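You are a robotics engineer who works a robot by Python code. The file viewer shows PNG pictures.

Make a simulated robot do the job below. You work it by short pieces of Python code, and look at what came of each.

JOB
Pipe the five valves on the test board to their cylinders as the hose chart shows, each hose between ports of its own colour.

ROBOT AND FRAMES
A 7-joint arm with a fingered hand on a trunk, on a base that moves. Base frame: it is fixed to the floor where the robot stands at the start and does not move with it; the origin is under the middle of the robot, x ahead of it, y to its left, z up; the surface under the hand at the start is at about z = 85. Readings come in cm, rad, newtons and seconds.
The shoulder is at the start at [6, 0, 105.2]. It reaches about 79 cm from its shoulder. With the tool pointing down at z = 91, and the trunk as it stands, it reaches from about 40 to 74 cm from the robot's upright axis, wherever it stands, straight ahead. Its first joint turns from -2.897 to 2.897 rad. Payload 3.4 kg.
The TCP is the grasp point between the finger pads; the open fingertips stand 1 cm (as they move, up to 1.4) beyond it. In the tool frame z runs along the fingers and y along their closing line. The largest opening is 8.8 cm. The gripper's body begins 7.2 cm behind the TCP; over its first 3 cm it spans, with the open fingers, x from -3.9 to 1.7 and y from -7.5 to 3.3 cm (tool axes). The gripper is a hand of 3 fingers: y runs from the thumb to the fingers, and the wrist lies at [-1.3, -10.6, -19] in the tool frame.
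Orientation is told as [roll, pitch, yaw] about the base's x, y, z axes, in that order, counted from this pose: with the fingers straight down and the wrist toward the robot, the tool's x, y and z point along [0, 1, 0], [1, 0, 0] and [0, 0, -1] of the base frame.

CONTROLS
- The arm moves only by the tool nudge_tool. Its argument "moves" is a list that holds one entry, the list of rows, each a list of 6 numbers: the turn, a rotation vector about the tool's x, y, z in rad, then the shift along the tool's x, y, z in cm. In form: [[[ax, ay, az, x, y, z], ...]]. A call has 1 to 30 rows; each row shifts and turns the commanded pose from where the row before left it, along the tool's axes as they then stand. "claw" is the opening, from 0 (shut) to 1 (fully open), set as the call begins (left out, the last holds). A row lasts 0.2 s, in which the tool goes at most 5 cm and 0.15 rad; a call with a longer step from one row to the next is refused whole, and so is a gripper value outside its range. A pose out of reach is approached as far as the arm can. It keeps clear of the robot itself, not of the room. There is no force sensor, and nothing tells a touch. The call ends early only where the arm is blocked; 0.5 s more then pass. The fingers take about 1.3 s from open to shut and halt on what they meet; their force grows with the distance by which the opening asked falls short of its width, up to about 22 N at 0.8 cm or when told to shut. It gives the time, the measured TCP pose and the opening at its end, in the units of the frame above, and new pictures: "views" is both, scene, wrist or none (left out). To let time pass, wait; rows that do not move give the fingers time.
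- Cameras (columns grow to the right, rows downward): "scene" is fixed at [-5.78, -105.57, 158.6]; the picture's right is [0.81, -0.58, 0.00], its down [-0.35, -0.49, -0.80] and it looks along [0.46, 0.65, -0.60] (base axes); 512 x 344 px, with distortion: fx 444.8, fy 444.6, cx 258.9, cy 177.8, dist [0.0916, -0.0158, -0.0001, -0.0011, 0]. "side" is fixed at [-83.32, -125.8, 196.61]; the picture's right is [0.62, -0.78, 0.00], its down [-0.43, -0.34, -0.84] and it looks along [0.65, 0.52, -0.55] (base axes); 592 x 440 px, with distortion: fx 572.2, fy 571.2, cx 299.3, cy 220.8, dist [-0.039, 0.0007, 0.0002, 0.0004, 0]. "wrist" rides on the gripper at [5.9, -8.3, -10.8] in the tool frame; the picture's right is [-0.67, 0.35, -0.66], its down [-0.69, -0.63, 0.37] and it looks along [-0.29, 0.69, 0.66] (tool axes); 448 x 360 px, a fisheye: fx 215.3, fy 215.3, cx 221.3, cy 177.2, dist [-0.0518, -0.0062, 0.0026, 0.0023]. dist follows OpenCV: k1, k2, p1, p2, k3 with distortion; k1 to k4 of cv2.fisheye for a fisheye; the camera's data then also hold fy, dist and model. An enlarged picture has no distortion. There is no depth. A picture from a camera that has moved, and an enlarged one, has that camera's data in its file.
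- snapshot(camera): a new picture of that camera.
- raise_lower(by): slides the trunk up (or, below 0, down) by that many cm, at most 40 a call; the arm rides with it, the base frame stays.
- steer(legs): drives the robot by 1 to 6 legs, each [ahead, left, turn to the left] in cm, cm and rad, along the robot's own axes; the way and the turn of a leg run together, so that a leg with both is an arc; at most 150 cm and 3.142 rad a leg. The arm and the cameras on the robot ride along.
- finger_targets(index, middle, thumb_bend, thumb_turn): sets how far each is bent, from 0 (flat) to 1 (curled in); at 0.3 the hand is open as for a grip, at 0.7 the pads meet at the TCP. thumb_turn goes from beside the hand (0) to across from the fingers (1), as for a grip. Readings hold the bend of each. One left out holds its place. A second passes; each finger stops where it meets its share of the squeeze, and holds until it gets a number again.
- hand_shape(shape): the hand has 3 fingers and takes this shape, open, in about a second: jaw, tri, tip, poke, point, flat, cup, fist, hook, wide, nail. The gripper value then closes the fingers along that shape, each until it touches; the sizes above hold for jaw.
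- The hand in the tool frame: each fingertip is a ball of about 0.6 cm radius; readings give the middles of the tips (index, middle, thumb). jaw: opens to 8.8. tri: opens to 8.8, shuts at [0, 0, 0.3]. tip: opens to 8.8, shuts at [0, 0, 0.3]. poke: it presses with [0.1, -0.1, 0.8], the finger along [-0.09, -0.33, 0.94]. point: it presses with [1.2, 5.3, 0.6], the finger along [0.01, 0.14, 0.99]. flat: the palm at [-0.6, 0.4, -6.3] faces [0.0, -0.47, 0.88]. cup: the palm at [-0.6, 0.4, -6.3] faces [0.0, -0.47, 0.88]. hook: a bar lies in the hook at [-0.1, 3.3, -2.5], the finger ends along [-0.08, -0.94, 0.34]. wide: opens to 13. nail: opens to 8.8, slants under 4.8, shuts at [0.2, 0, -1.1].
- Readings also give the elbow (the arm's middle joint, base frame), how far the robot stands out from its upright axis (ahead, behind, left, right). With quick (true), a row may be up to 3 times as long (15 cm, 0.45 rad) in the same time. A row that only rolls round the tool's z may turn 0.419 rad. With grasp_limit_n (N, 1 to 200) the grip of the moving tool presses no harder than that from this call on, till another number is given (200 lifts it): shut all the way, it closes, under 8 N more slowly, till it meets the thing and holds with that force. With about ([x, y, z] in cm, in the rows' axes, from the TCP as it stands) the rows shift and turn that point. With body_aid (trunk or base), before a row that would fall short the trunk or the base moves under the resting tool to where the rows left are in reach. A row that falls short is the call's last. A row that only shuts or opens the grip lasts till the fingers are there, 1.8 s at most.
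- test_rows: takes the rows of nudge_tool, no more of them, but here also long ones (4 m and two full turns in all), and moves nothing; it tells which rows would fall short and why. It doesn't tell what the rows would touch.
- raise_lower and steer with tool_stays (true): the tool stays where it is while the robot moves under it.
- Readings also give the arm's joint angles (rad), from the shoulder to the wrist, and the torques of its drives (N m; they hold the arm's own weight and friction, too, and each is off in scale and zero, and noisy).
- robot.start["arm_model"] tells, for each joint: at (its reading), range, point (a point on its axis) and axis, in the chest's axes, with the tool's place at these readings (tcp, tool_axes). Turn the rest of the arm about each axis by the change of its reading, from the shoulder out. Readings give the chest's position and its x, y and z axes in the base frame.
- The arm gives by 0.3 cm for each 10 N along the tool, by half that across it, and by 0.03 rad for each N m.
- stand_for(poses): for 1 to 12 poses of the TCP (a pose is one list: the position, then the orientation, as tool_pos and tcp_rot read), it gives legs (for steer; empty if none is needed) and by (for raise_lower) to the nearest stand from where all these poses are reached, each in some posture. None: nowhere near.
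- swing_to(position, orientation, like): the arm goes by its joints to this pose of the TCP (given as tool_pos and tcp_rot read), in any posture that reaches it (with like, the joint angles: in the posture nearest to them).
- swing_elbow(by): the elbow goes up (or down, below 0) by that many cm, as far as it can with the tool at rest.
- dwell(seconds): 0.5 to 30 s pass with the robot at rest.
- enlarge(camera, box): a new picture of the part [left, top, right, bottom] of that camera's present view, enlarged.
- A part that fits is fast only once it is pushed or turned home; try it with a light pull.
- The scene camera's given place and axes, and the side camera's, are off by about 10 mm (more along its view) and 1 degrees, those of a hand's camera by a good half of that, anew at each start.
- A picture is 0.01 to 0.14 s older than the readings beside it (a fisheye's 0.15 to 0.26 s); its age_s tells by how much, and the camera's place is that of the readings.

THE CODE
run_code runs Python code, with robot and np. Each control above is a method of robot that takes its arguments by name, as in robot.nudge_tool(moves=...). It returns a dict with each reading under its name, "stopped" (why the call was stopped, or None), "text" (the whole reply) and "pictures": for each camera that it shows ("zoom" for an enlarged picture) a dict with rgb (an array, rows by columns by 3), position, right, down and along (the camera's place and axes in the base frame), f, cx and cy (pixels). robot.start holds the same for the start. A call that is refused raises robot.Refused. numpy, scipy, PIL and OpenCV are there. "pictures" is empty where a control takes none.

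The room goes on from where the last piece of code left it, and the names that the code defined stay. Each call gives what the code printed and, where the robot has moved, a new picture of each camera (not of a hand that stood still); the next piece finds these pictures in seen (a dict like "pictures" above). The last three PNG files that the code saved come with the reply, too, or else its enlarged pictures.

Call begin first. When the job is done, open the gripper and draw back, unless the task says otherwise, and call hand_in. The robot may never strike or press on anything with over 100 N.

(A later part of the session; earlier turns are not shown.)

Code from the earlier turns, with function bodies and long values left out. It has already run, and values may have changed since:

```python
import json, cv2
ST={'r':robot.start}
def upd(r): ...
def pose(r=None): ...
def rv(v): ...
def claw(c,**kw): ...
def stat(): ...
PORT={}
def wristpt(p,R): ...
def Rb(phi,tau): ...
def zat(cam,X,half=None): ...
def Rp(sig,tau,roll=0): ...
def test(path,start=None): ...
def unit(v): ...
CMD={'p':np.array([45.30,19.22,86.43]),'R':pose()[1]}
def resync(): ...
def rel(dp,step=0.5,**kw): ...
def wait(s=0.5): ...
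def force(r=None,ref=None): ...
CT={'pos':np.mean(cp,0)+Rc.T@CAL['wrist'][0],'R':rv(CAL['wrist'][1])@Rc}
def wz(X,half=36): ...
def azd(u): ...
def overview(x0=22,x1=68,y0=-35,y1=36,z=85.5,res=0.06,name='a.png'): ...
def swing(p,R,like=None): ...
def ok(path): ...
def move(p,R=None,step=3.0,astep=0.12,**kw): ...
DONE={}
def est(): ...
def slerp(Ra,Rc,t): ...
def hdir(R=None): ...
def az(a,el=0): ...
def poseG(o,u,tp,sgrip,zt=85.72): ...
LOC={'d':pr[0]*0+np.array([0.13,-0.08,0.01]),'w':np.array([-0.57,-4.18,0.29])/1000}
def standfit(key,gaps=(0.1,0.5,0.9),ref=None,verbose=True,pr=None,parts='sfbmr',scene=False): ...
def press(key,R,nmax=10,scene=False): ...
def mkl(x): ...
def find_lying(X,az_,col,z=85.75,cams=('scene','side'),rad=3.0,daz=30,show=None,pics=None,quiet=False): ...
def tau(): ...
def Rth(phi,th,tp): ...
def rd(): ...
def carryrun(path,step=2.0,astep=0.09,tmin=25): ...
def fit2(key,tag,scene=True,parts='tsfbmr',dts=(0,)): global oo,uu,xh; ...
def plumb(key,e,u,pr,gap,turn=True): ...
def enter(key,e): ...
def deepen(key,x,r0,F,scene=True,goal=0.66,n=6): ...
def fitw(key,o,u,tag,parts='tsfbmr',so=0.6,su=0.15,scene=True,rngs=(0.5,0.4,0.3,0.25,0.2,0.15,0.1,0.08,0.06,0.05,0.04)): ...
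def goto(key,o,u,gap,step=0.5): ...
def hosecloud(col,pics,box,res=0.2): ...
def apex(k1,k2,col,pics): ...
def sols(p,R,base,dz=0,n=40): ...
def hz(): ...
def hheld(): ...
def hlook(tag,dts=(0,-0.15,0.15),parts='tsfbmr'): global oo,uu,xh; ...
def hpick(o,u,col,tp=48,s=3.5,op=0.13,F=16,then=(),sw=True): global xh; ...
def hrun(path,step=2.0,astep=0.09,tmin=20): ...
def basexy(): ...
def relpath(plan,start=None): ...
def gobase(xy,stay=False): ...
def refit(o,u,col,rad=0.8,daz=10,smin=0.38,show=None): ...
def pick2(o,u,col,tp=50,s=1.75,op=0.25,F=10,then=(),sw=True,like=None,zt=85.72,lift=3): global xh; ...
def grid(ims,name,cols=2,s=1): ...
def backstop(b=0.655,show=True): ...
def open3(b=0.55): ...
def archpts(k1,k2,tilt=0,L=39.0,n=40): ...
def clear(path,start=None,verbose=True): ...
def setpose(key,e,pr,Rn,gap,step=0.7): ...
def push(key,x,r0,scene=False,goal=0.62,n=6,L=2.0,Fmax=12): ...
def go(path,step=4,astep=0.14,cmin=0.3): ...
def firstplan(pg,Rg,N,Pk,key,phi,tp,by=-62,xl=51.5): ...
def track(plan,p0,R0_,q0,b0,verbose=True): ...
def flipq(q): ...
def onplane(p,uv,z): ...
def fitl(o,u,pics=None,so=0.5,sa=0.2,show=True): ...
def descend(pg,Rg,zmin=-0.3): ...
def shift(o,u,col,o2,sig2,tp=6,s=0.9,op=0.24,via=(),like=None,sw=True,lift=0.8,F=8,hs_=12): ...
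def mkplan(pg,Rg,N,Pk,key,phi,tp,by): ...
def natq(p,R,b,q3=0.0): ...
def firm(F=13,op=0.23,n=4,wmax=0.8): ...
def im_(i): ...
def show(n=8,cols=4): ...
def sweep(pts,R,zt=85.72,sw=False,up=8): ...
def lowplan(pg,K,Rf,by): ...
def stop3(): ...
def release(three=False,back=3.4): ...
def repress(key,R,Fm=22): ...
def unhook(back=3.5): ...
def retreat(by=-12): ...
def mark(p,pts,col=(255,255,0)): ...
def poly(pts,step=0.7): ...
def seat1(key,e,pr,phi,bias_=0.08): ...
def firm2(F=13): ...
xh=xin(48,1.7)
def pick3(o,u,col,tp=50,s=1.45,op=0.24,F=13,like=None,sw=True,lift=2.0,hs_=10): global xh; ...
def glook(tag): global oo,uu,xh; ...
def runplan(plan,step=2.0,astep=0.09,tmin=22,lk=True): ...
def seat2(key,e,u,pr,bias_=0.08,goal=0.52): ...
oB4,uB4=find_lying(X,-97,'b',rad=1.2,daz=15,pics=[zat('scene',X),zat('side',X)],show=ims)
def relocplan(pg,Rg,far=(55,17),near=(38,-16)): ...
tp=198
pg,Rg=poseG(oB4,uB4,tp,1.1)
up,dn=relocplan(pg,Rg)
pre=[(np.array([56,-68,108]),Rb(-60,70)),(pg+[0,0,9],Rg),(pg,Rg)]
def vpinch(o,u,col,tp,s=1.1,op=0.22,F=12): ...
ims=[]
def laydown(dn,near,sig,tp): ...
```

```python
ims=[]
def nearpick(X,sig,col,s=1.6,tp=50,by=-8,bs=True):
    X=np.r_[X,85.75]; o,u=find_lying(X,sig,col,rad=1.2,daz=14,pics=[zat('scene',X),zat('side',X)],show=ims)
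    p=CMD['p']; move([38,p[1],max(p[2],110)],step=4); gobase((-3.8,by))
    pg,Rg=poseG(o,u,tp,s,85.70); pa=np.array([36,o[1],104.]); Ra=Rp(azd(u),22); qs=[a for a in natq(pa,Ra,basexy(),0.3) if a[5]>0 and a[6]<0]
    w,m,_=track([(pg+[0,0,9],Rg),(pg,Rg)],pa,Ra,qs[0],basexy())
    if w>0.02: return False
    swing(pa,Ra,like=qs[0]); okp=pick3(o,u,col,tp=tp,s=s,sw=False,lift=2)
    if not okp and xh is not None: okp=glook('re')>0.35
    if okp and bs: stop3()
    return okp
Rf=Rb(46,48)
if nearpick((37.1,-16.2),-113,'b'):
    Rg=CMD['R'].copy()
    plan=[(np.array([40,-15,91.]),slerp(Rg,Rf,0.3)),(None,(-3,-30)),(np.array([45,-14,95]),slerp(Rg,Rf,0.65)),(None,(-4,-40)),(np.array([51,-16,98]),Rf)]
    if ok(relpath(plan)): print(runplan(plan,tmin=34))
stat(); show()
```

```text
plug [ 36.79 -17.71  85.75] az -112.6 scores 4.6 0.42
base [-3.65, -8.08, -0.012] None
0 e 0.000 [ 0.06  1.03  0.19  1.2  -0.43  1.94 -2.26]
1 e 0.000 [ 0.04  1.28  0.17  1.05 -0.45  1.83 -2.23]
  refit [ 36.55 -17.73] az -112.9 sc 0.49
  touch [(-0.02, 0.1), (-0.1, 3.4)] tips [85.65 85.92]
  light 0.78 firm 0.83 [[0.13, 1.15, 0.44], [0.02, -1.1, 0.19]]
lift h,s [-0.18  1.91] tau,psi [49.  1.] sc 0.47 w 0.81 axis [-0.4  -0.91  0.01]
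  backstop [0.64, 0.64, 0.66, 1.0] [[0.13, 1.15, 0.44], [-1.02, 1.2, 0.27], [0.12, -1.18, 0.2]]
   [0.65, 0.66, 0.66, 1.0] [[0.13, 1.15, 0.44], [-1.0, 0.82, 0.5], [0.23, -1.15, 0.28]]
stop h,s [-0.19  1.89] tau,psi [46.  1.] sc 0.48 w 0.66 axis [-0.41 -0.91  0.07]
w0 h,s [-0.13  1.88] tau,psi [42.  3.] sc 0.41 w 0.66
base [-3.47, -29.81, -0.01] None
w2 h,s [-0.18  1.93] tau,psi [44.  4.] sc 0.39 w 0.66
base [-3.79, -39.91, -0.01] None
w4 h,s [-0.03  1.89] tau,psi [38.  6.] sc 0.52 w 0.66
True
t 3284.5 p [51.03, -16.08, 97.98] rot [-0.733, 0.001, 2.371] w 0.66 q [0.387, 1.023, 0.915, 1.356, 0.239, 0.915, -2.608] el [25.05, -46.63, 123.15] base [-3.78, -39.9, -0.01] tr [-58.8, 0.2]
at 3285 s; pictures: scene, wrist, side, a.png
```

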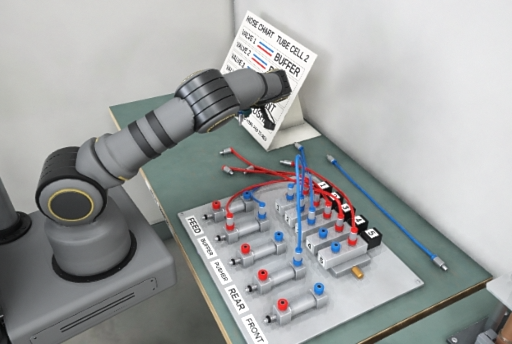

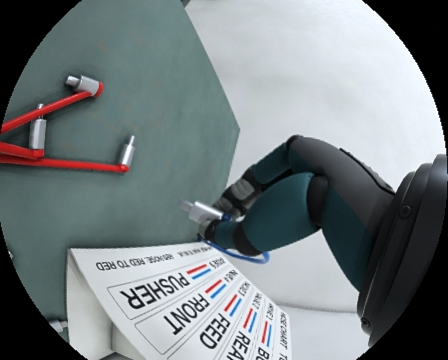

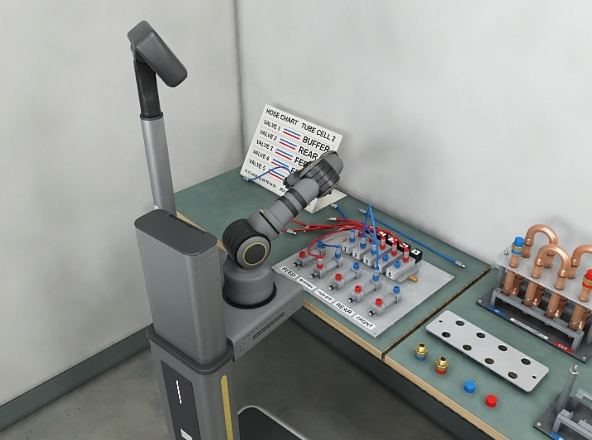

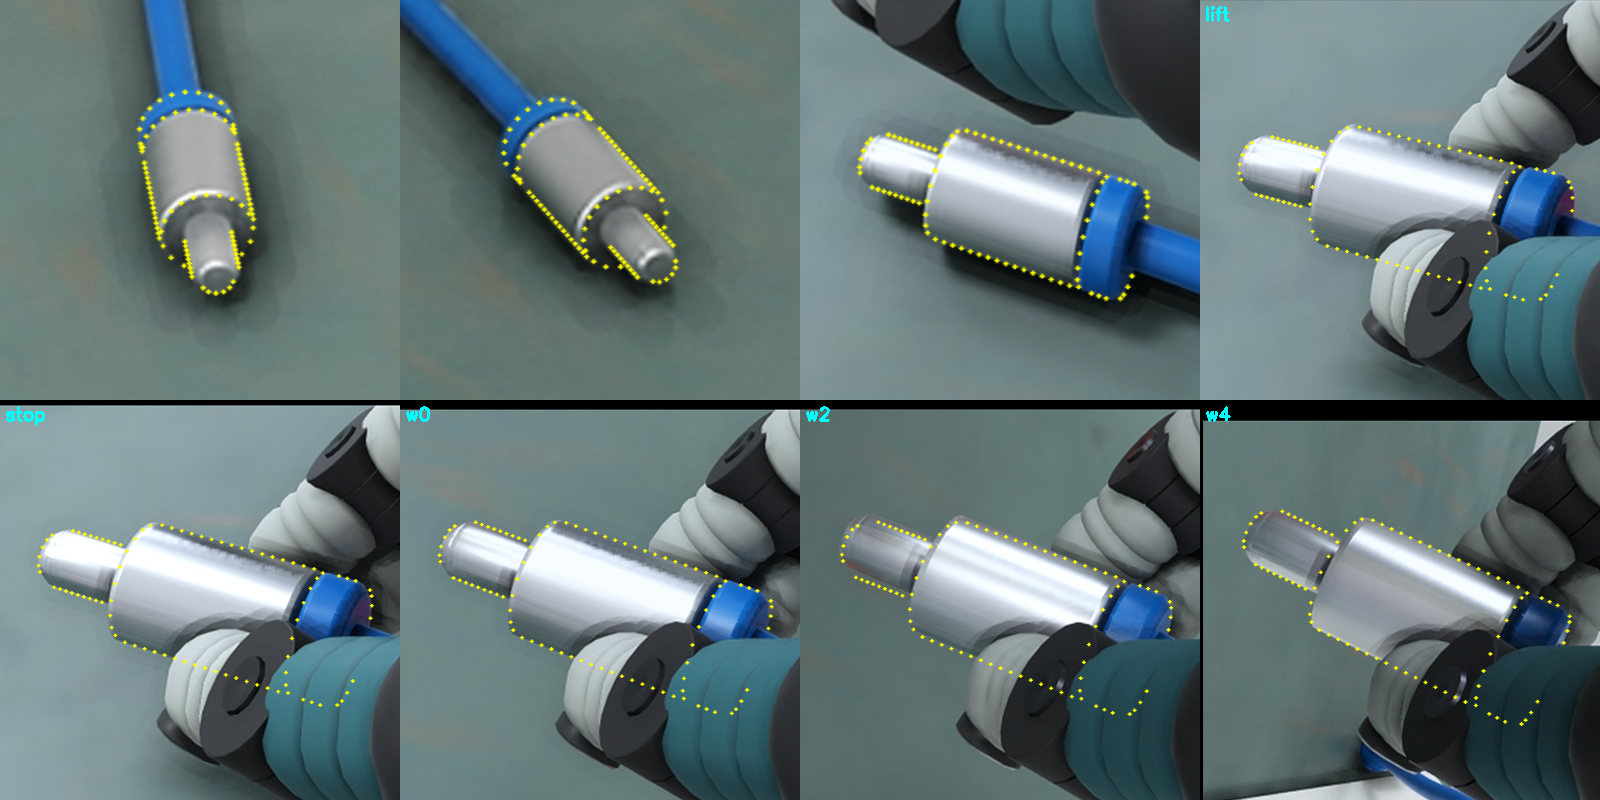

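```python
ims=[]
K=PORT['vb4']
Rc=rv(np.array([-0.6,0,0]))@Rb(24,40); Rm=rv(np.array([-0.35,0,0]))@Rb(42,38); Rf=Rb(48,37)
plan=[(np.array([54.5,-22,97]),Rc),(None,(-3.5,-38)),(np.array([56,-32,98]),Rc),(np.array([56,-41,99]),Rc),(None,(-6,-55)),(np.array([56,-50,99.3]),Rc),(np.array([55.5,-57,99.6]),Rc),(None,(-8.8,-66)),(np.array([53,-62,100.2]),Rm),(np.array([47.3,-61.5,100.2]),Rm),(np.array([45,-60,99.5]),Rf),(K+[0.1,-0.5,5.3],Rf)]
track(plan,*pose(),ST['r']['joint angles'],basexy()); clear(plan)
```

```text
0 e 0.000 [ 0.08  0.67  0.5   1.54 -0.04  0.57 -2.13]
1 e 0.000 [ 0.14  0.65  0.53  1.58 -0.02  0.56 -2.18]
2 e 0.000 [ 0.41  0.66  0.6   1.56  0.04  0.66 -2.43]
3 e 0.000 [ 0.62  0.67  0.63  1.51  0.08  0.78 -2.63]
4 e 0.000 [ 0.15  0.75  0.52  1.35 -0.04  0.71 -2.21]
5 e 0.000 [ 0.39  0.72  0.58  1.4   0.02  0.76 -2.42]
6 e 0.000 [ 0.55  0.73  0.6   1.4   0.05  0.82 -2.58]
7 e 0.000 [ 0.24  0.81  0.54  1.23 -0.03  0.8  -2.32]
8 e 0.000 [ 0.5   1.    0.73  1.03  0.12  1.23 -2.75]
9 e 0.000 [ 0.69  0.79  0.8   1.44  0.19  1.07 -2.81]
10 e 0.001 [ 0.9   1.06  1.02  1.45  0.23  1.17 -2.98]
11 e 0.000 [ 0.91  1.12  1.05  1.51  0.17  1.1  -2.98]
clear [(0, 10.4, 'cam', 'R1'), (2, 6.3, 'tips', 'B3'), (3, 2.4, 'cam', 'B2'), (5, 2.4, 'cam', 'B2'), (6, 2.5, 'idx', 'R1'), (8, 1.7, 'idx', 'R1'), (9, 2.4, 'tips', 'R1'), (10, 1.9, 'knk', 'B2'), (11, 1.3, 'knk', 'B2')]
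at 3285 s; pictures: none, as the robot has not moved
```

```python
ims=[]
if ok(relpath(plan[:8])):
    good=runplan(plan[:8],step=1.3,tmin=26); print(good)
    if good:
        upd(robot.swing_elbow(by=-4)); resync()
        track(plan[8:],*pose(),ST['r']['joint angles'],basexy())
        if ok(plan[8:]):
            good=runplan(plan[8:],step=1.2,tmin=25)
            if good: e,u,pr=fit2('vb4','over',scene=False)
stat(); show()
```

```text
w0 h,s [-0.1   1.92] tau,psi [37.  4.] sc 0.54 w 0.65
base [-3.4, -38.01, -0.008] None
w2 h,s [-0.02  1.91] tau,psi [35.  3.] sc 0.47 w 0.65
w3 h,s [-0.06  1.89] tau,psi [32.  2.] sc 0.50 w 0.66
base [-5.89, -55.32, -0.011] None
w5 h,s [0.09 1.91] tau,psi [34.  3.] sc 0.52 w 0.66
w6 h,s [0.1 1.9] tau,psi [34.  3.] sc 0.50 w 0.66
base [-9.26, -65.89, -0.009] None
True
0 e 0.000 [ 0.67  1.26  1.29  1.   -0.47  1.29 -2.5 ]
1 e 0.000 [ 0.92  1.16  1.34  1.43 -0.45  1.13 -2.43]
2 e 0.000 [ 1.02  1.41  1.43  1.44 -0.32  1.2  -2.65]
3 e 0.000 [ 1.03  1.44  1.4   1.5  -0.34  1.13 -2.67]
w0 h,s [0.03 1.94] tau,psi [30.  3.] sc 0.53 w 0.65
w1 h,s [0.04 1.94] tau,psi [29.  3.] sc 0.46 w 0.65
w2 h,s [0.07 1.9 ] tau,psi [24.  2.] sc 0.55 w 0.65
pivoted or lost at 2
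t 3313.9 p [45.08, -60.02, 99.43] rot [-0.928, -0.001, 2.411] w 0.65 q [1.012, 1.417, 1.426, 1.422, -0.314, 1.203, -2.655] el [13.29, -86.22, 115.14] base [-9.26, -65.88, -0.009] tr [-58.8, 0.2]
at 3314 s; pictures: scene, wrist, side, a.png
```

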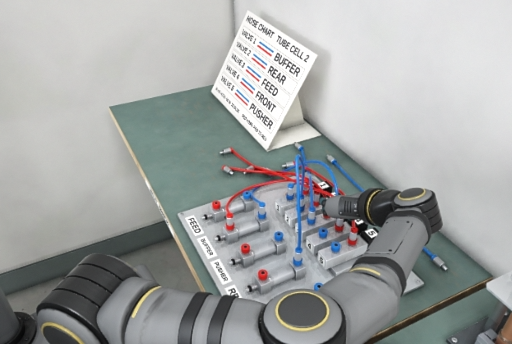

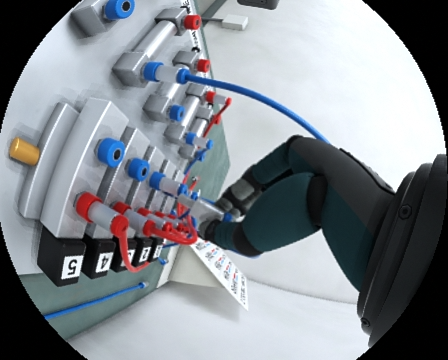

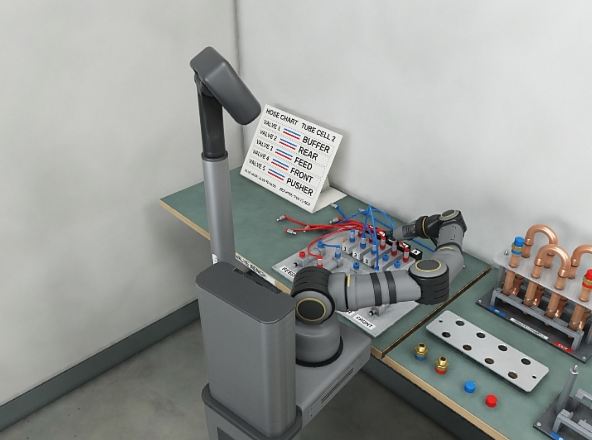

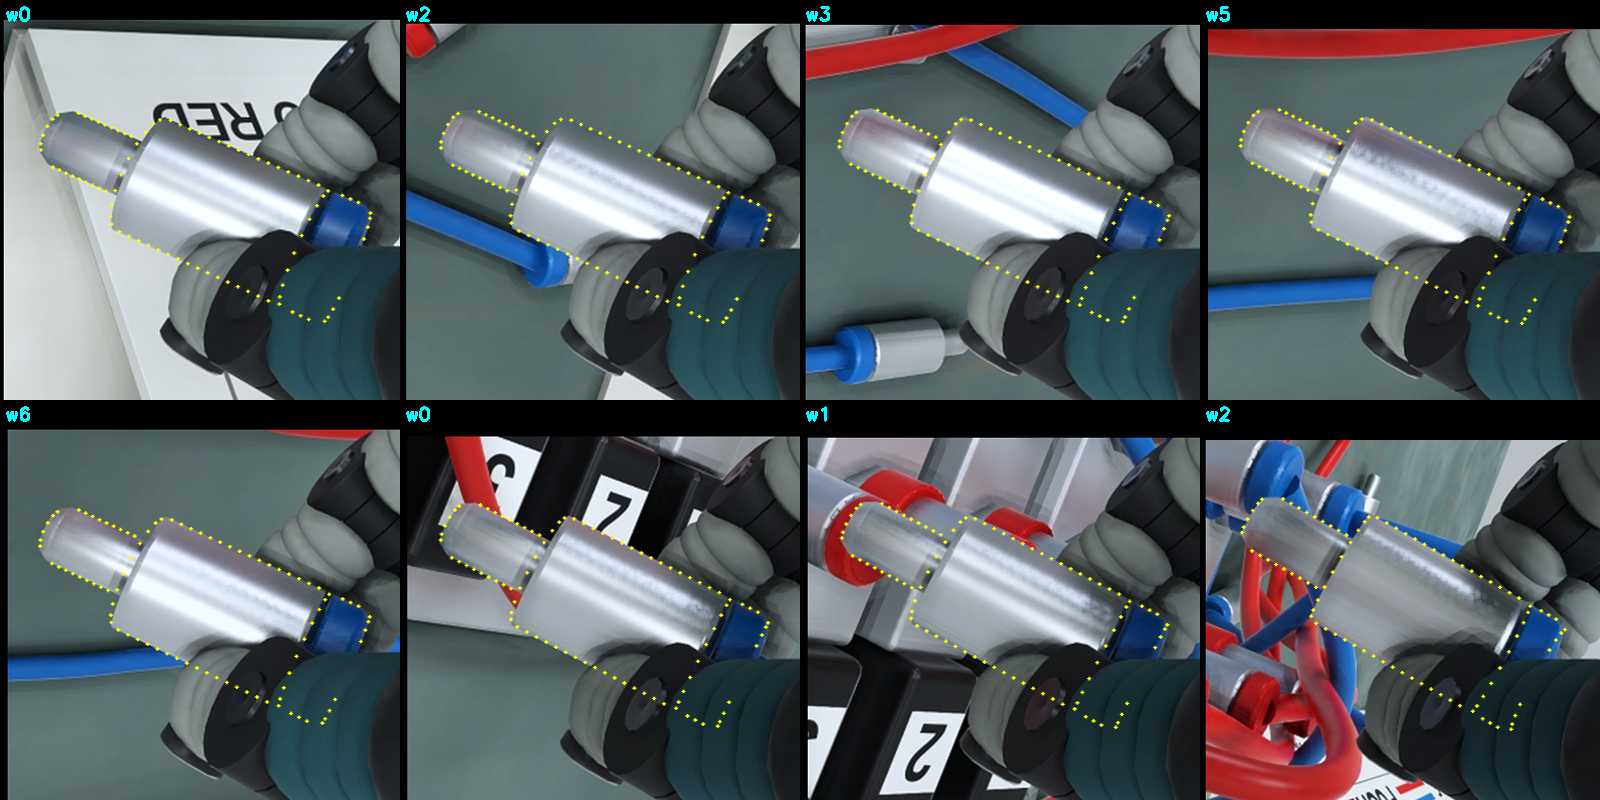

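```python
ims=[]
Rf=Rb(46,28); pl=[(K+[0.5,0.0,4.6],Rf)]; clear(pl)
if ok(pl):
    move(*pl[0],step=1.5,astep=0.08); wait(); e,u,pr=fit2('vb4','a',scene=False,dts=(0,-0.15))
    t=float(np.clip(tau()+3,24,40)); setpose('vb4',e,pr,Rb(46,t),0.6); e,u,pr=fit2('vb4','b',scene=False)
    if np.linalg.norm(e[:2])<0.35:
        r0,F,z=enter('vb4',e); x,im=standfit('vb4',[1.2+z+0.05],scene=False); ims.append(im)
stat(); show()
```

```text
clear [(0, 1.3, 'knk', 'B2')]
  a h,s [0.07 1.9 ] tau 24 sc 0.53 0.00 wrist tip [ 0.53 -0.35  1.44] both [ 0.53 -0.35  1.44] axis [-0.08 -0.03 -1.  ] n 3
  b h,s [0.05 1.9 ] tau 24 sc 0.48 0.00 wrist tip [-0.01  0.05  0.58] both [-0.01  0.05  0.58] axis [-0.06 -0.01 -1.  ] n 1
  enter [(-0.05, 0.6), (-0.2, 4.3)]
  vb4 gap 0.93 lean(deg) x 3.8 y -1.1 off [ 0.13 -0.  ] score 0.22 n 1
t 3319.6 p [44.11, -58.12, 94.87] rot [-1.103, -0.003, 2.372] w 0.65 q [1.103, 1.595, 1.389, 1.571, -0.346, 1.016, -2.833] el [11.7, -87.79, 110.37] base [-9.26, -65.88, -0.009] tr [-58.8, 0.2]
at 3320 s; pictures: scene, wrist, side, a.png
```

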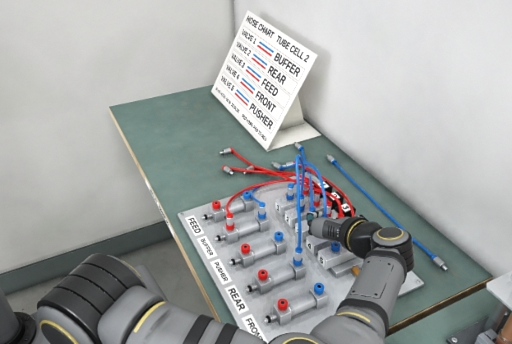

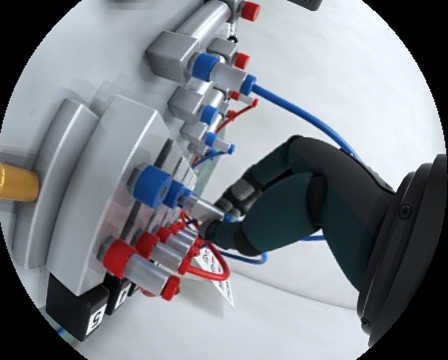

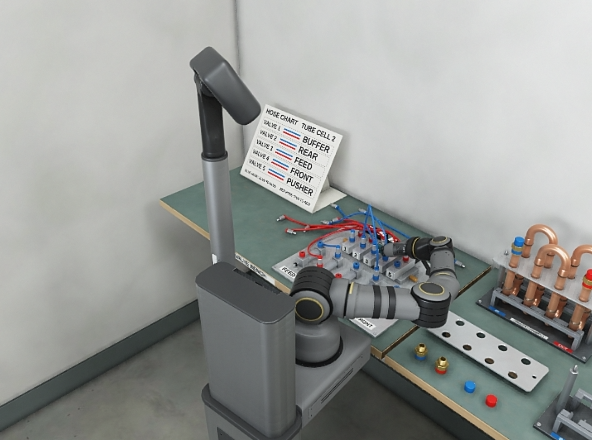

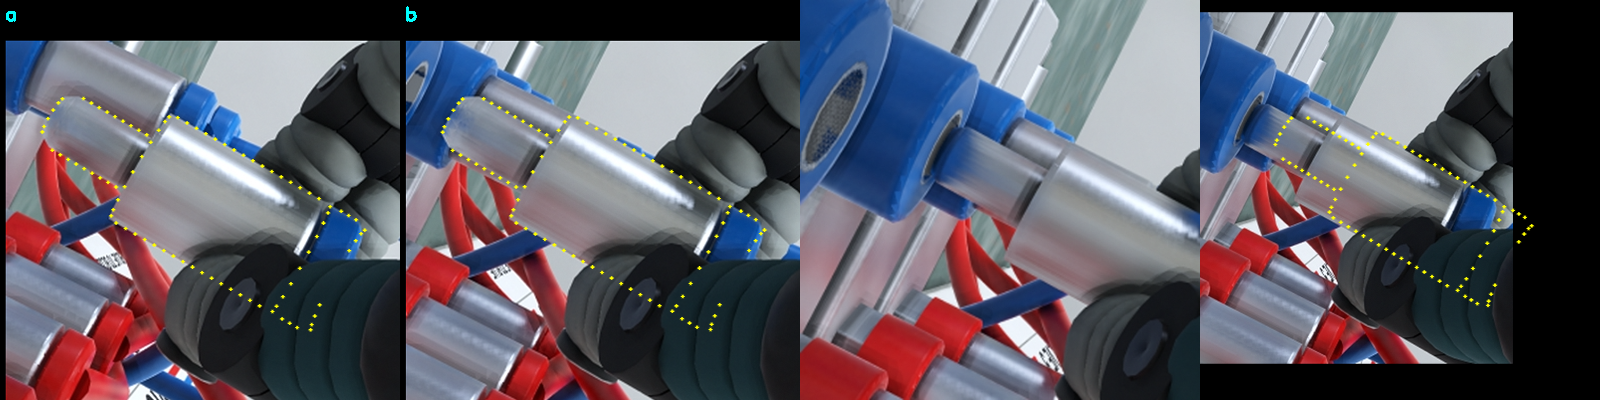

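```python
ims=[]
print(LOC)
X=K+[0,0,0.6]; a=zat('scene',X,12); b=zat('side',X,14); c=wz(K+[0,0,0.3],16)
grid([cv2.resize(x['rgb'],(560,int(560*x['rgb'].shape[0]/x['rgb'].shape[1]))) for x in (a,b,c)],'a.png',3); print(F)
```

```text
{'d': array([ 0.21, -0.07, -0.01]), 'w': array([ 0.,  0., -0.])}
[0.04 0.02 4.31]
at 3320 s; pictures: a.png
```

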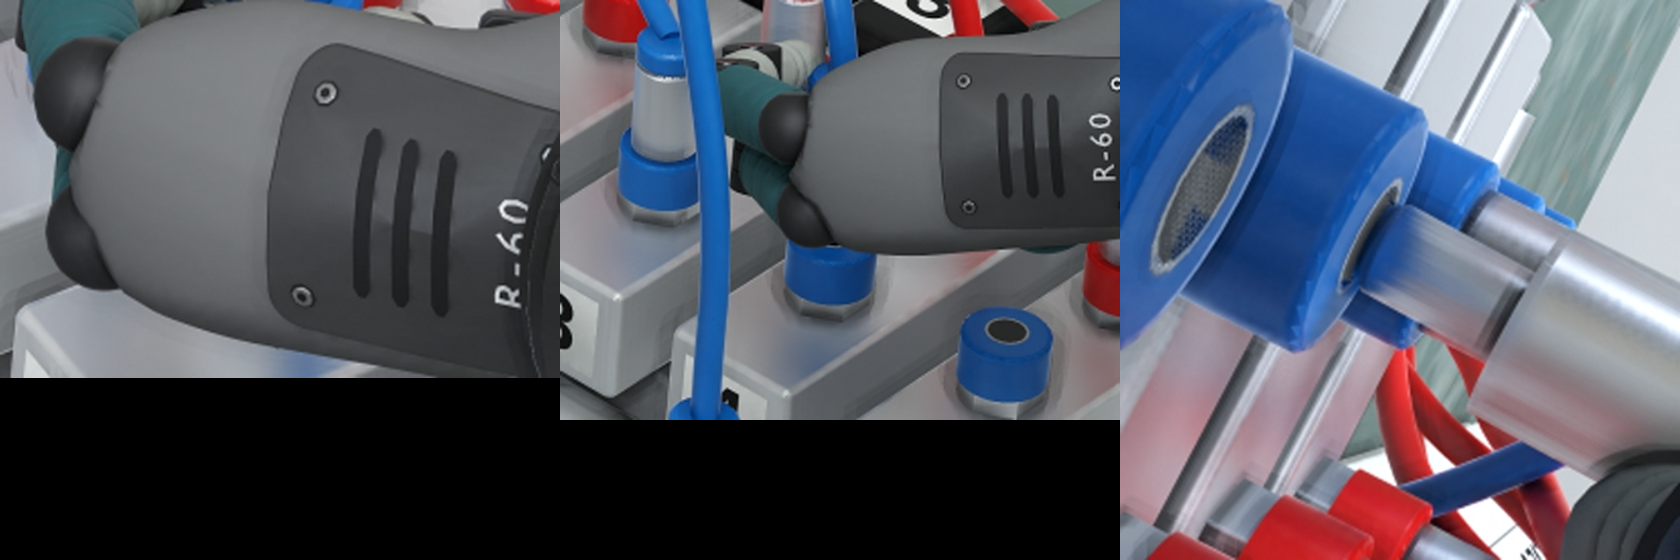

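```python
ims=[]
c=CMD['p'].copy()+[-0.04,-0.2,0]
move(CMD['p']+[0,0,0.35],step=0.2); r0=move(c+[0,0,0.35],step=0.2); log=[]
for z in (0.15,0,-0.15,-0.3):
    r=move(c+[0,0,z],step=0.12); F=force(r,r0); log.append((z,F.round(1)))
    if F[2]>3.2: break
wait(); print(log); ims.append(wz(K+[0,0,0.5],20)); glook('in')
show()
```

```text
[(0.15, array([-0.1,  0.5,  0. ])), (0, array([-0.2,  0.6,  0.8])), (-0.15, array([0.2, 0.5, 3.6]))]
in h,s [-0.09  1.82] tau,psi [31.  6.] sc 0.41 w 0.65
at 3324 s; pictures: scene, wrist, side, a.png
```

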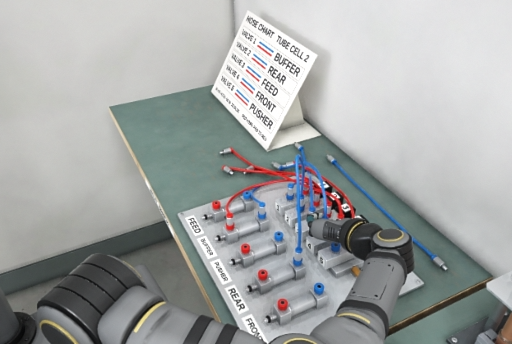

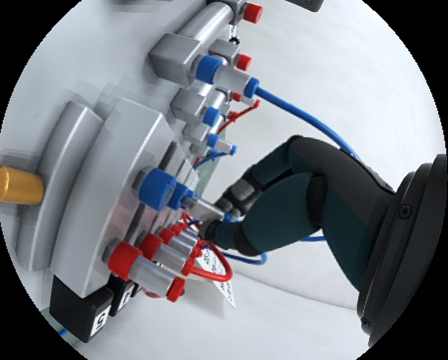

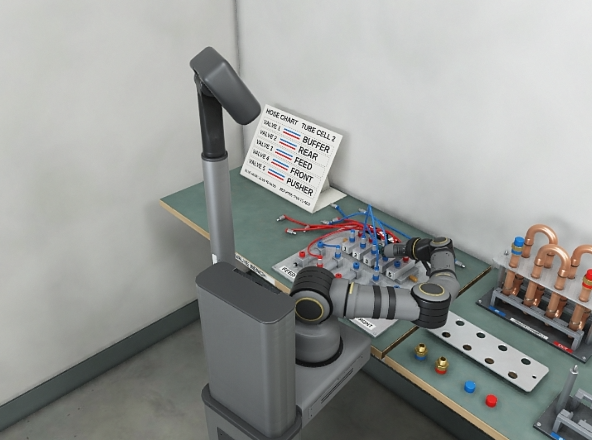

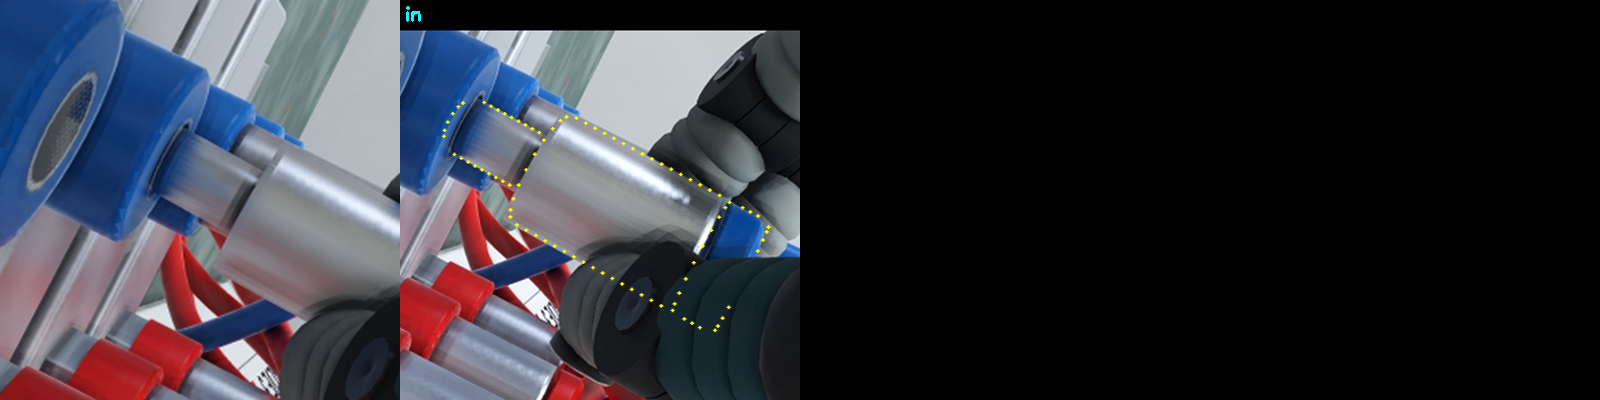

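```python
ims=[]
def prr(): pe,Re=est(); return (pe+LOC['d'],rv(LOC['w'])@Re,0)
def push2(key,x,r0,goal=0.55,n=7,L=2.0,Fmax=12):
    for i in range(n):
        c=-np.clip(x[1:3]*L*0.45,-0.08,0.08); r=rel(np.r_[c,-0.16],step=0.1); wait(); F=force(r,r0)
        x,im=standfit(key,[x[0]-0.08],pr=prr()); print('   F',F.round(1),r['width'],np.array(r['fingertips'])[[0,2],1])
        if i%2==0: ims.append(im)
        T=np.array(r['fingertips'])
        if x[0]<goal or T[0,1]-T[2,1]<1.6 or F[2]>Fmax or standfit.s<0.25: break
    ims.append(im); return x,F
x,im=standfit('vb4',[0.9,1.0],pr=prr()); ims.append(im)
if standfit.s>0.3: x,F=push2('vb4',x,r0)
show()
```

```text
vb4 gap 0.96 lean(deg) x 1.9 y -4.3 off [ 0.04 -0.06] score 0.42 n 0
  vb4 gap 0.83 lean(deg) x 1.2 y -3.5 off [ 0.04 -0.07] score 0.43 n 0
   F [0.2 0.6 5. ] 0.65 [ 0.99 -1.08]
  vb4 gap 0.83 lean(deg) x 1.3 y -4.7 off [ 0.01 -0.06] score 0.41 n 0
   F [-0.2  0.2  6.8] 0.65 [ 0.99 -1.08]
  vb4 gap 0.73 lean(deg) x 1.0 y -2.5 off [ 0.03 -0.02] score 0.44 n 0
   F [0.2 0.7 6.5] 0.65 [ 0.99 -1.13]
  vb4 gap 0.72 lean(deg) x 0.9 y -3.4 off [ 0.01 -0.03] score 0.44 n 0
   F [-0.4 -0.8  9.5] 0.65 [ 0.99 -1.13]
  vb4 gap 0.61 lean(deg) x 2.0 y 1.9 off [-0.03 -0.08] score 0.50 n 0
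   F [-0.3 -1.2  9.9] 0.65 [ 0.99 -1.11]
  vb4 gap 0.63 lean(deg) x 0.8 y 7.8 off [ 0.   -0.04] score 0.45 n 0
   F [ 0.8  0.3 10. ] 0.65 [ 0.99 -1.15]
  vb4 gap 0.59 lean(deg) x -4.7 y -0.5 off [-0.03 -0.03] score 0.32 n 0
   F [2.3 2.6 7.3] 0.44 [ 0.91 -0.95]
at 3332 s; pictures: scene, wrist, side, a.png
```

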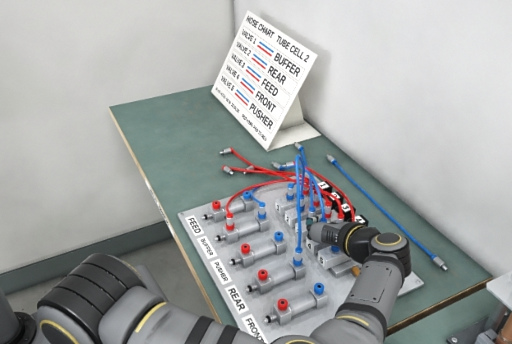

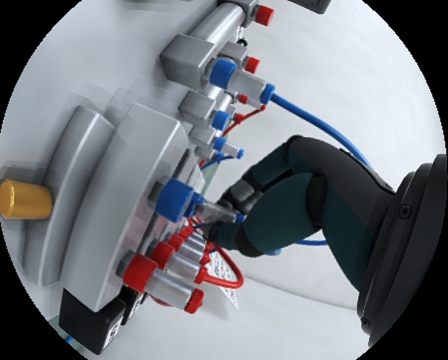

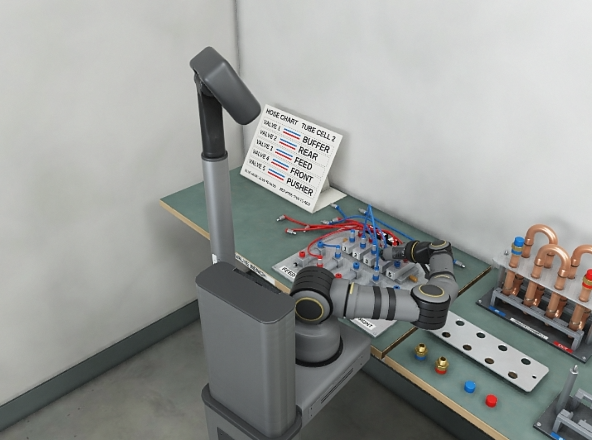

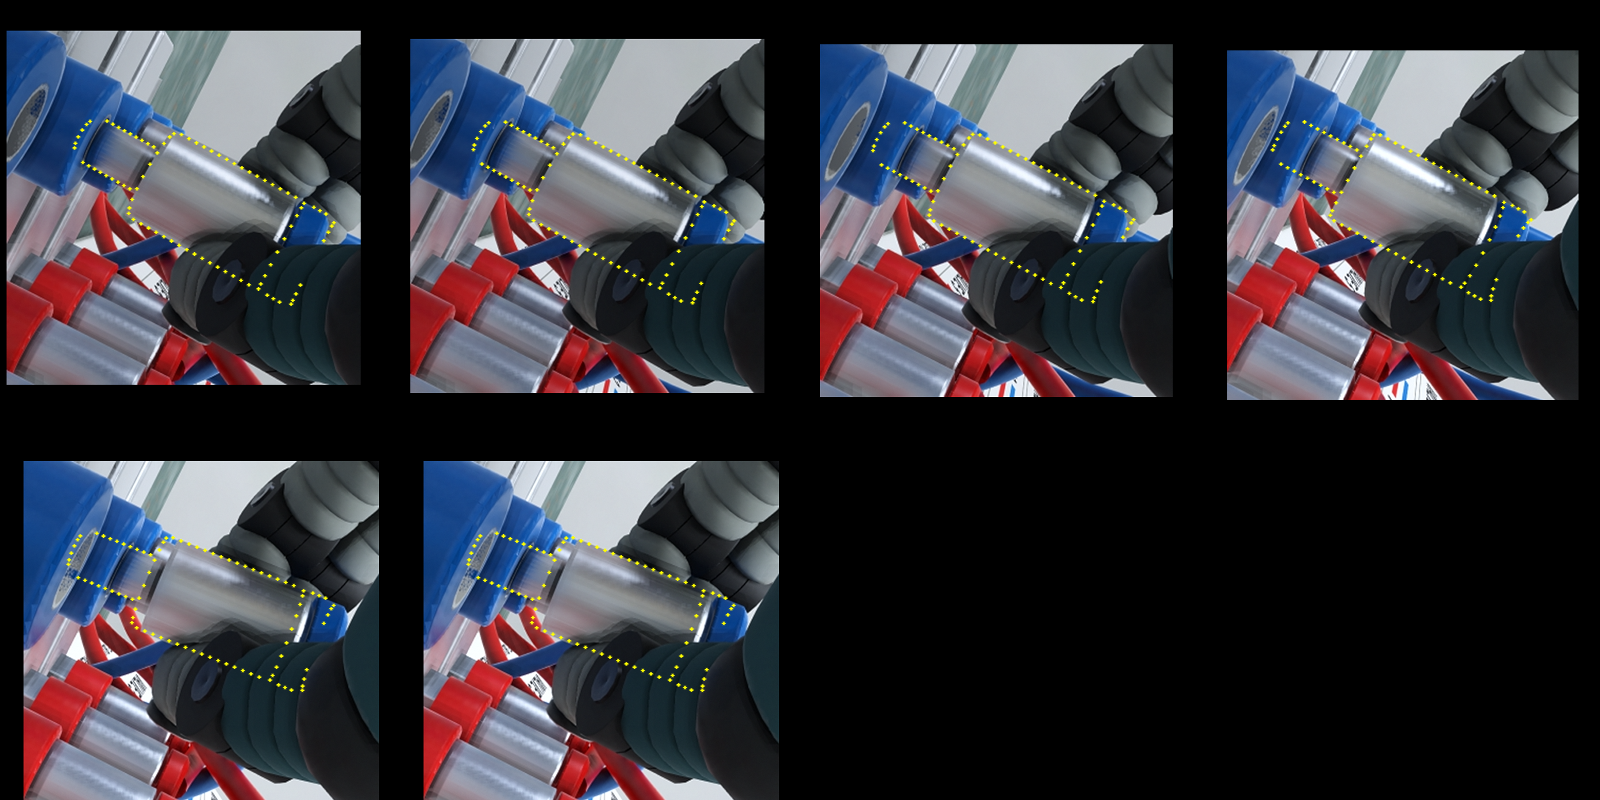

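```python
ims=[]
x,im=standfit('vb4',[0.65,0.75,0.85],pr=prr()); ims.append(im); ims.append(wz(K+[0,0,0.6],20))
print(ST['r']['fingertips'],ST['r']['bend'],CMD['p'],pose()[0]); show()
```

```text
vb4 gap 0.80 lean(deg) x -5.1 y -4.2 off [-0.03  0.  ] score 0.43 n 0
[[0.18, 0.91, 0.22], [-0.88, 0.65, 0.41], [-0.13, -0.95, 0.16]] [0.68, 0.68, 0.66, 1.0] [ 43.91 -58.03  93.53] [ 44.04 -58.04  93.65]
at 3332 s; pictures: a.png
```

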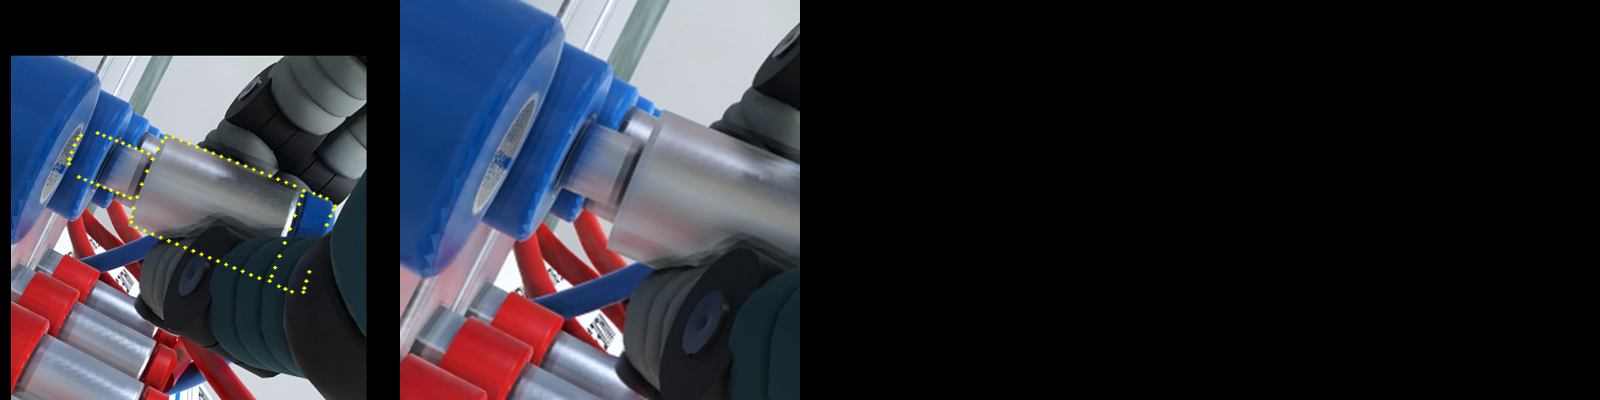

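```python
ims=[]
for i in range(5):
    c=-np.clip(x[1:3]*1.6*0.7,-0.1,0.1); F=force(ST['r'],r0); r=rel(np.r_[c,-0.1 if F[2]<8.5 else 0.0],step=0.1); wait(); F=force(r,r0)
    x,im=standfit('vb4',[x[0]-0.1,x[0]+0.03],pr=prr()); print('   F',F.round(1),r['width'],np.array(r['fingertips'])[[0,2],1]); ims.append(im)
    if x[0]<0.58 or CMD['p'][2]<93.15: break
show()
```

```text
vb4 gap 0.75 lean(deg) x -4.9 y -2.5 off [ 0.01 -0.01] score 0.45 n 0
   F [2.  1.6 6.7] 0.31 [ 0.79 -0.95]
  vb4 gap 0.72 lean(deg) x -4.0 y 3.6 off [0.   0.01] score 0.49 n 0
   F [1.7 2.4 6. ] 0.22 [ 0.79 -0.98]
  vb4 gap 0.61 lean(deg) x -3.6 y 3.4 off [ 0.06 -0.02] score 0.48 n 0
   F [2.6 4.9 5.9] 0.21 [ 0.79 -0.98]
  vb4 gap 0.62 lean(deg) x -3.8 y 0.6 off [0.06 0.03] score 0.43 n 0
   F [1.8 4.  7.3] 0.18 [ 0.79 -0.98]
at 3337 s; pictures: scene, wrist, side, a.png
```

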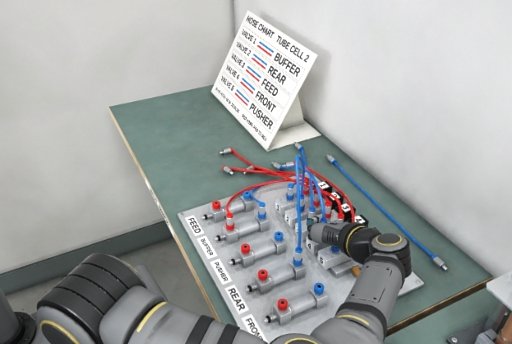

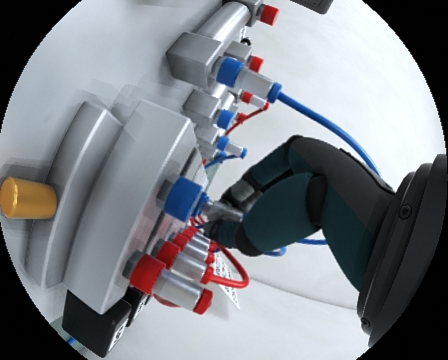

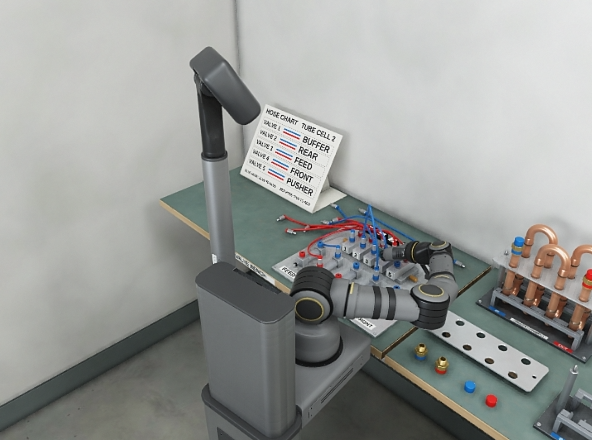

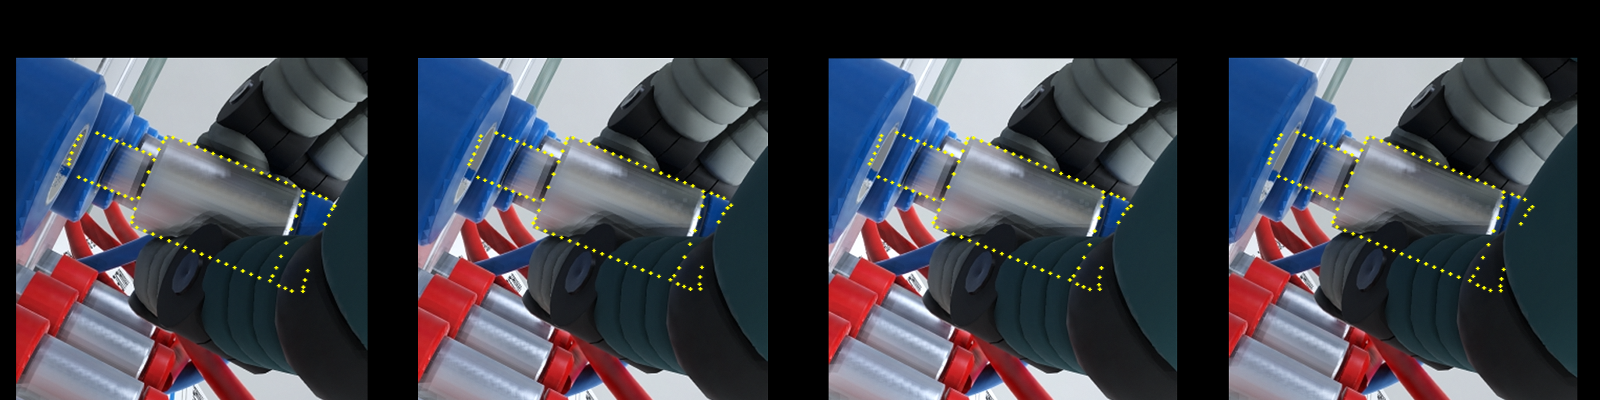

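```python
ims=[]
open3(0.56); wait()
x,im=standfit('vb4',[0.55,0.65,0.8],pr=prr()); ims.append(im)
if standfit.s>0.35 and x[0]<0.85:
    h=hdir(); p=CMD['p'].copy(); R=Rb(50,44)
    pl=[(p-1.0*h+[0,0,1.3],CMD['R']),(p-3.6*h+[0,0,2.2],slerp(CMD['R'],R,0.5)),(K-3.8*hdir(R)+[0,0,5.5],R)]; clear(pl)
    for s_ in pl: move(*s_,step=0.8,astep=0.06)
    claw(0.23); wait(1); x,im=standfit('vb4',[0.55,0.7]); ims.append(im)
stat(); show()
```

```text
vb4 gap 0.61 lean(deg) x 0.5 y 4.3 off [-0.1  -0.06] score 0.54 n 0
clear [(0, 0.1, 'knk', 'B2'), (1, -0.5, 'knk', 'B2'), (2, -0.3, 'knk', 'B2')]
  vb4 gap 0.68 lean(deg) x -0.2 y -0.3 off [-0.01 -0.01] score 0.54 n 4
t 3344.9 p [41.75, -61.18, 97.23] rot [-0.804, -0.003, 2.443] w 1.79 q [1.061, 1.36, 1.37, 1.517, -0.333, 1.229, -2.609] el [11.99, -87.0, 116.47] base [-9.26, -65.88, -0.009] tr [-58.8, 0.2]
at 3345 s; pictures: scene, wrist, side, a.png
```

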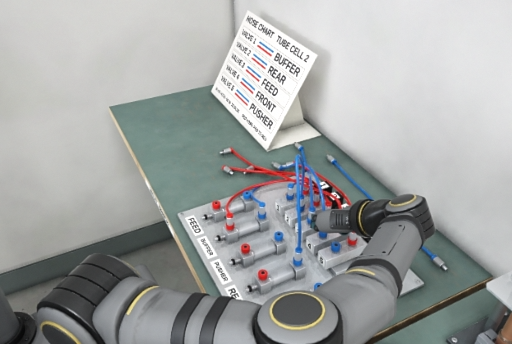

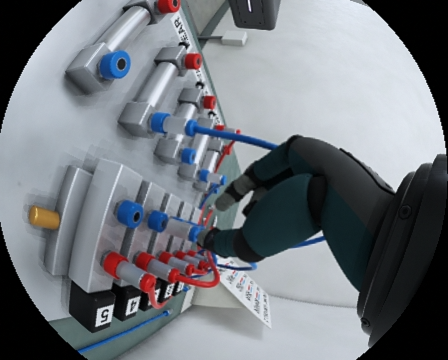

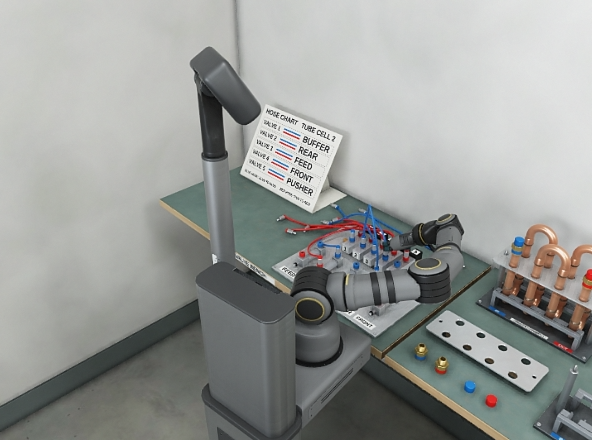

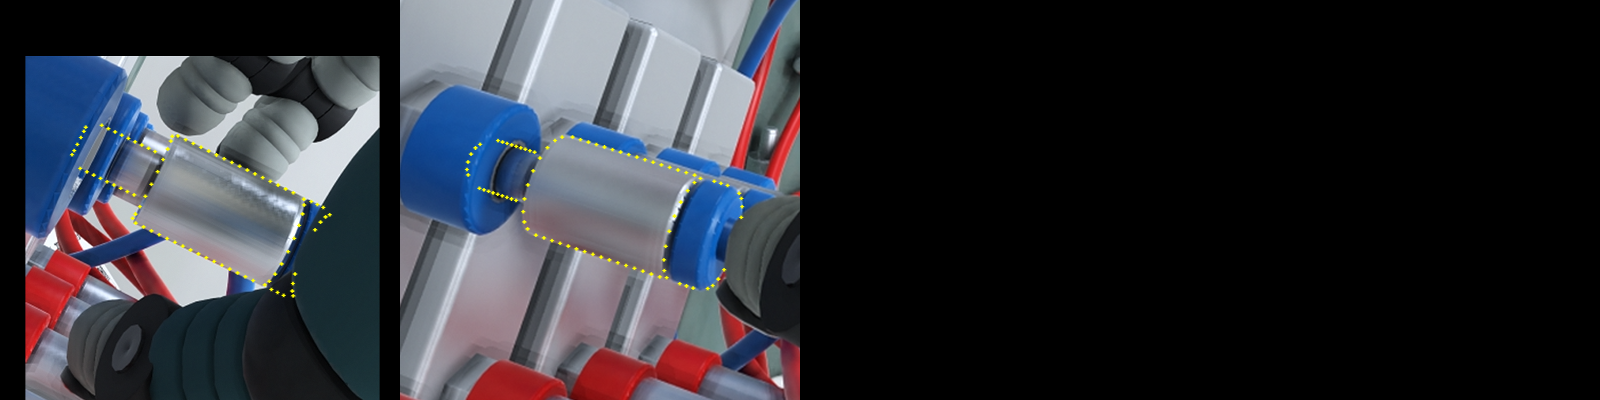

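```python
ims=[]
R=Rb(58,48); h=hdir(R); pl=[(K+[0,0,5.8]-3.5*h,R),(K+[0,0,5.2]-1.0*h,R),(K+[0,0,2.8],R)]; clear(pl); print(test(pl)[:60])
print(press('vb4',R)); print(DONE); stat(); show()
```

```text
clear [(0, 0.2, 'knk', 'B2'), (1, 1.0, 'knk', 'B2'), (2, 1.4, 'knk', 'B2')]
every row is in reach
fingertips at the last pose, as now be
  vb4 gap 0.69 lean(deg) x 0.2 y 0.3 off [ 0.01 -0.03] score 0.66 n 4
  press 0 over 0.66 F [-1. -0. 14.] gap 0.70 lean 3.8 1.8 [0.08, 0.87, 0.32]
  press 1 over 0.76 F [-1. -1. 18.] gap 0.61 lean 3.1 1.6 [0.06, 0.79, 0.37]
  press 2 over 0.83 F [-1. -1. 21.] gap 0.59 lean 1.9 2.0 [0.06, 0.83, 0.36]
  press 3 over 0.82 F [-0.  0. 17.] gap 0.56 lean 1.0 1.1 [0.13, 0.83, 0.37]
  press 4 over 0.81 F [-1. -0. 18.] gap 0.52 lean 0.7 0.7 [0.13, 0.83, 0.37]
  press 5 over 0.79 F [-1. -1. 21.] gap 0.46 lean 0.3 0.7 [0.04, 0.83, 0.45]
  press 6 over 0.81 F [-1. -1. 20.] gap 0.42 lean 0.9 0.7 [0.06, 0.85, 0.33]
  press 7 over 0.77 F [-1. -3. 17.] gap 0.34 lean 0.9 0.9 [0.06, 0.85, 0.33]
  press 8 over 0.76 F [-2. -3. 19.] gap 0.25 lean 1.0 0.8 [0.1, 0.9, 0.22]
  press 9 over 0.79 F [-1. -4. 20.] gap 0.19 lean 1.0 0.4 [0.05, 0.66, 0.42]
  vb4 gap 0.19 lean(deg) x 1.1 y 0.7 off [ 0.02 -0.05] score 0.66 n 4
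[ 0.19  0.02  0.01  0.02 -0.05]
{'vb1': 1, 'cb2': 1, 'vr1': 1, 'cr2': 1, 'vb2': 1, 'cb4': 1, 'vr2': 1, 'vr3': 1, 'vr4': 1, 'vb3': 1, 'vr5': 1, 'vb4': 1}
t 3374.9 p [44.37, -58.86, 96.98] rot [-0.732, -0.004, 2.582] w 0.51 q [0.803, 1.395, 1.351, 1.216, -0.38, 1.424, -2.615] el [17.09, -82.56, 115.47] base [-9.26, -65.88, -0.009] tr [-58.8, 0.2]
at 3375 s; pictures: scene, wrist, side, a.png
```

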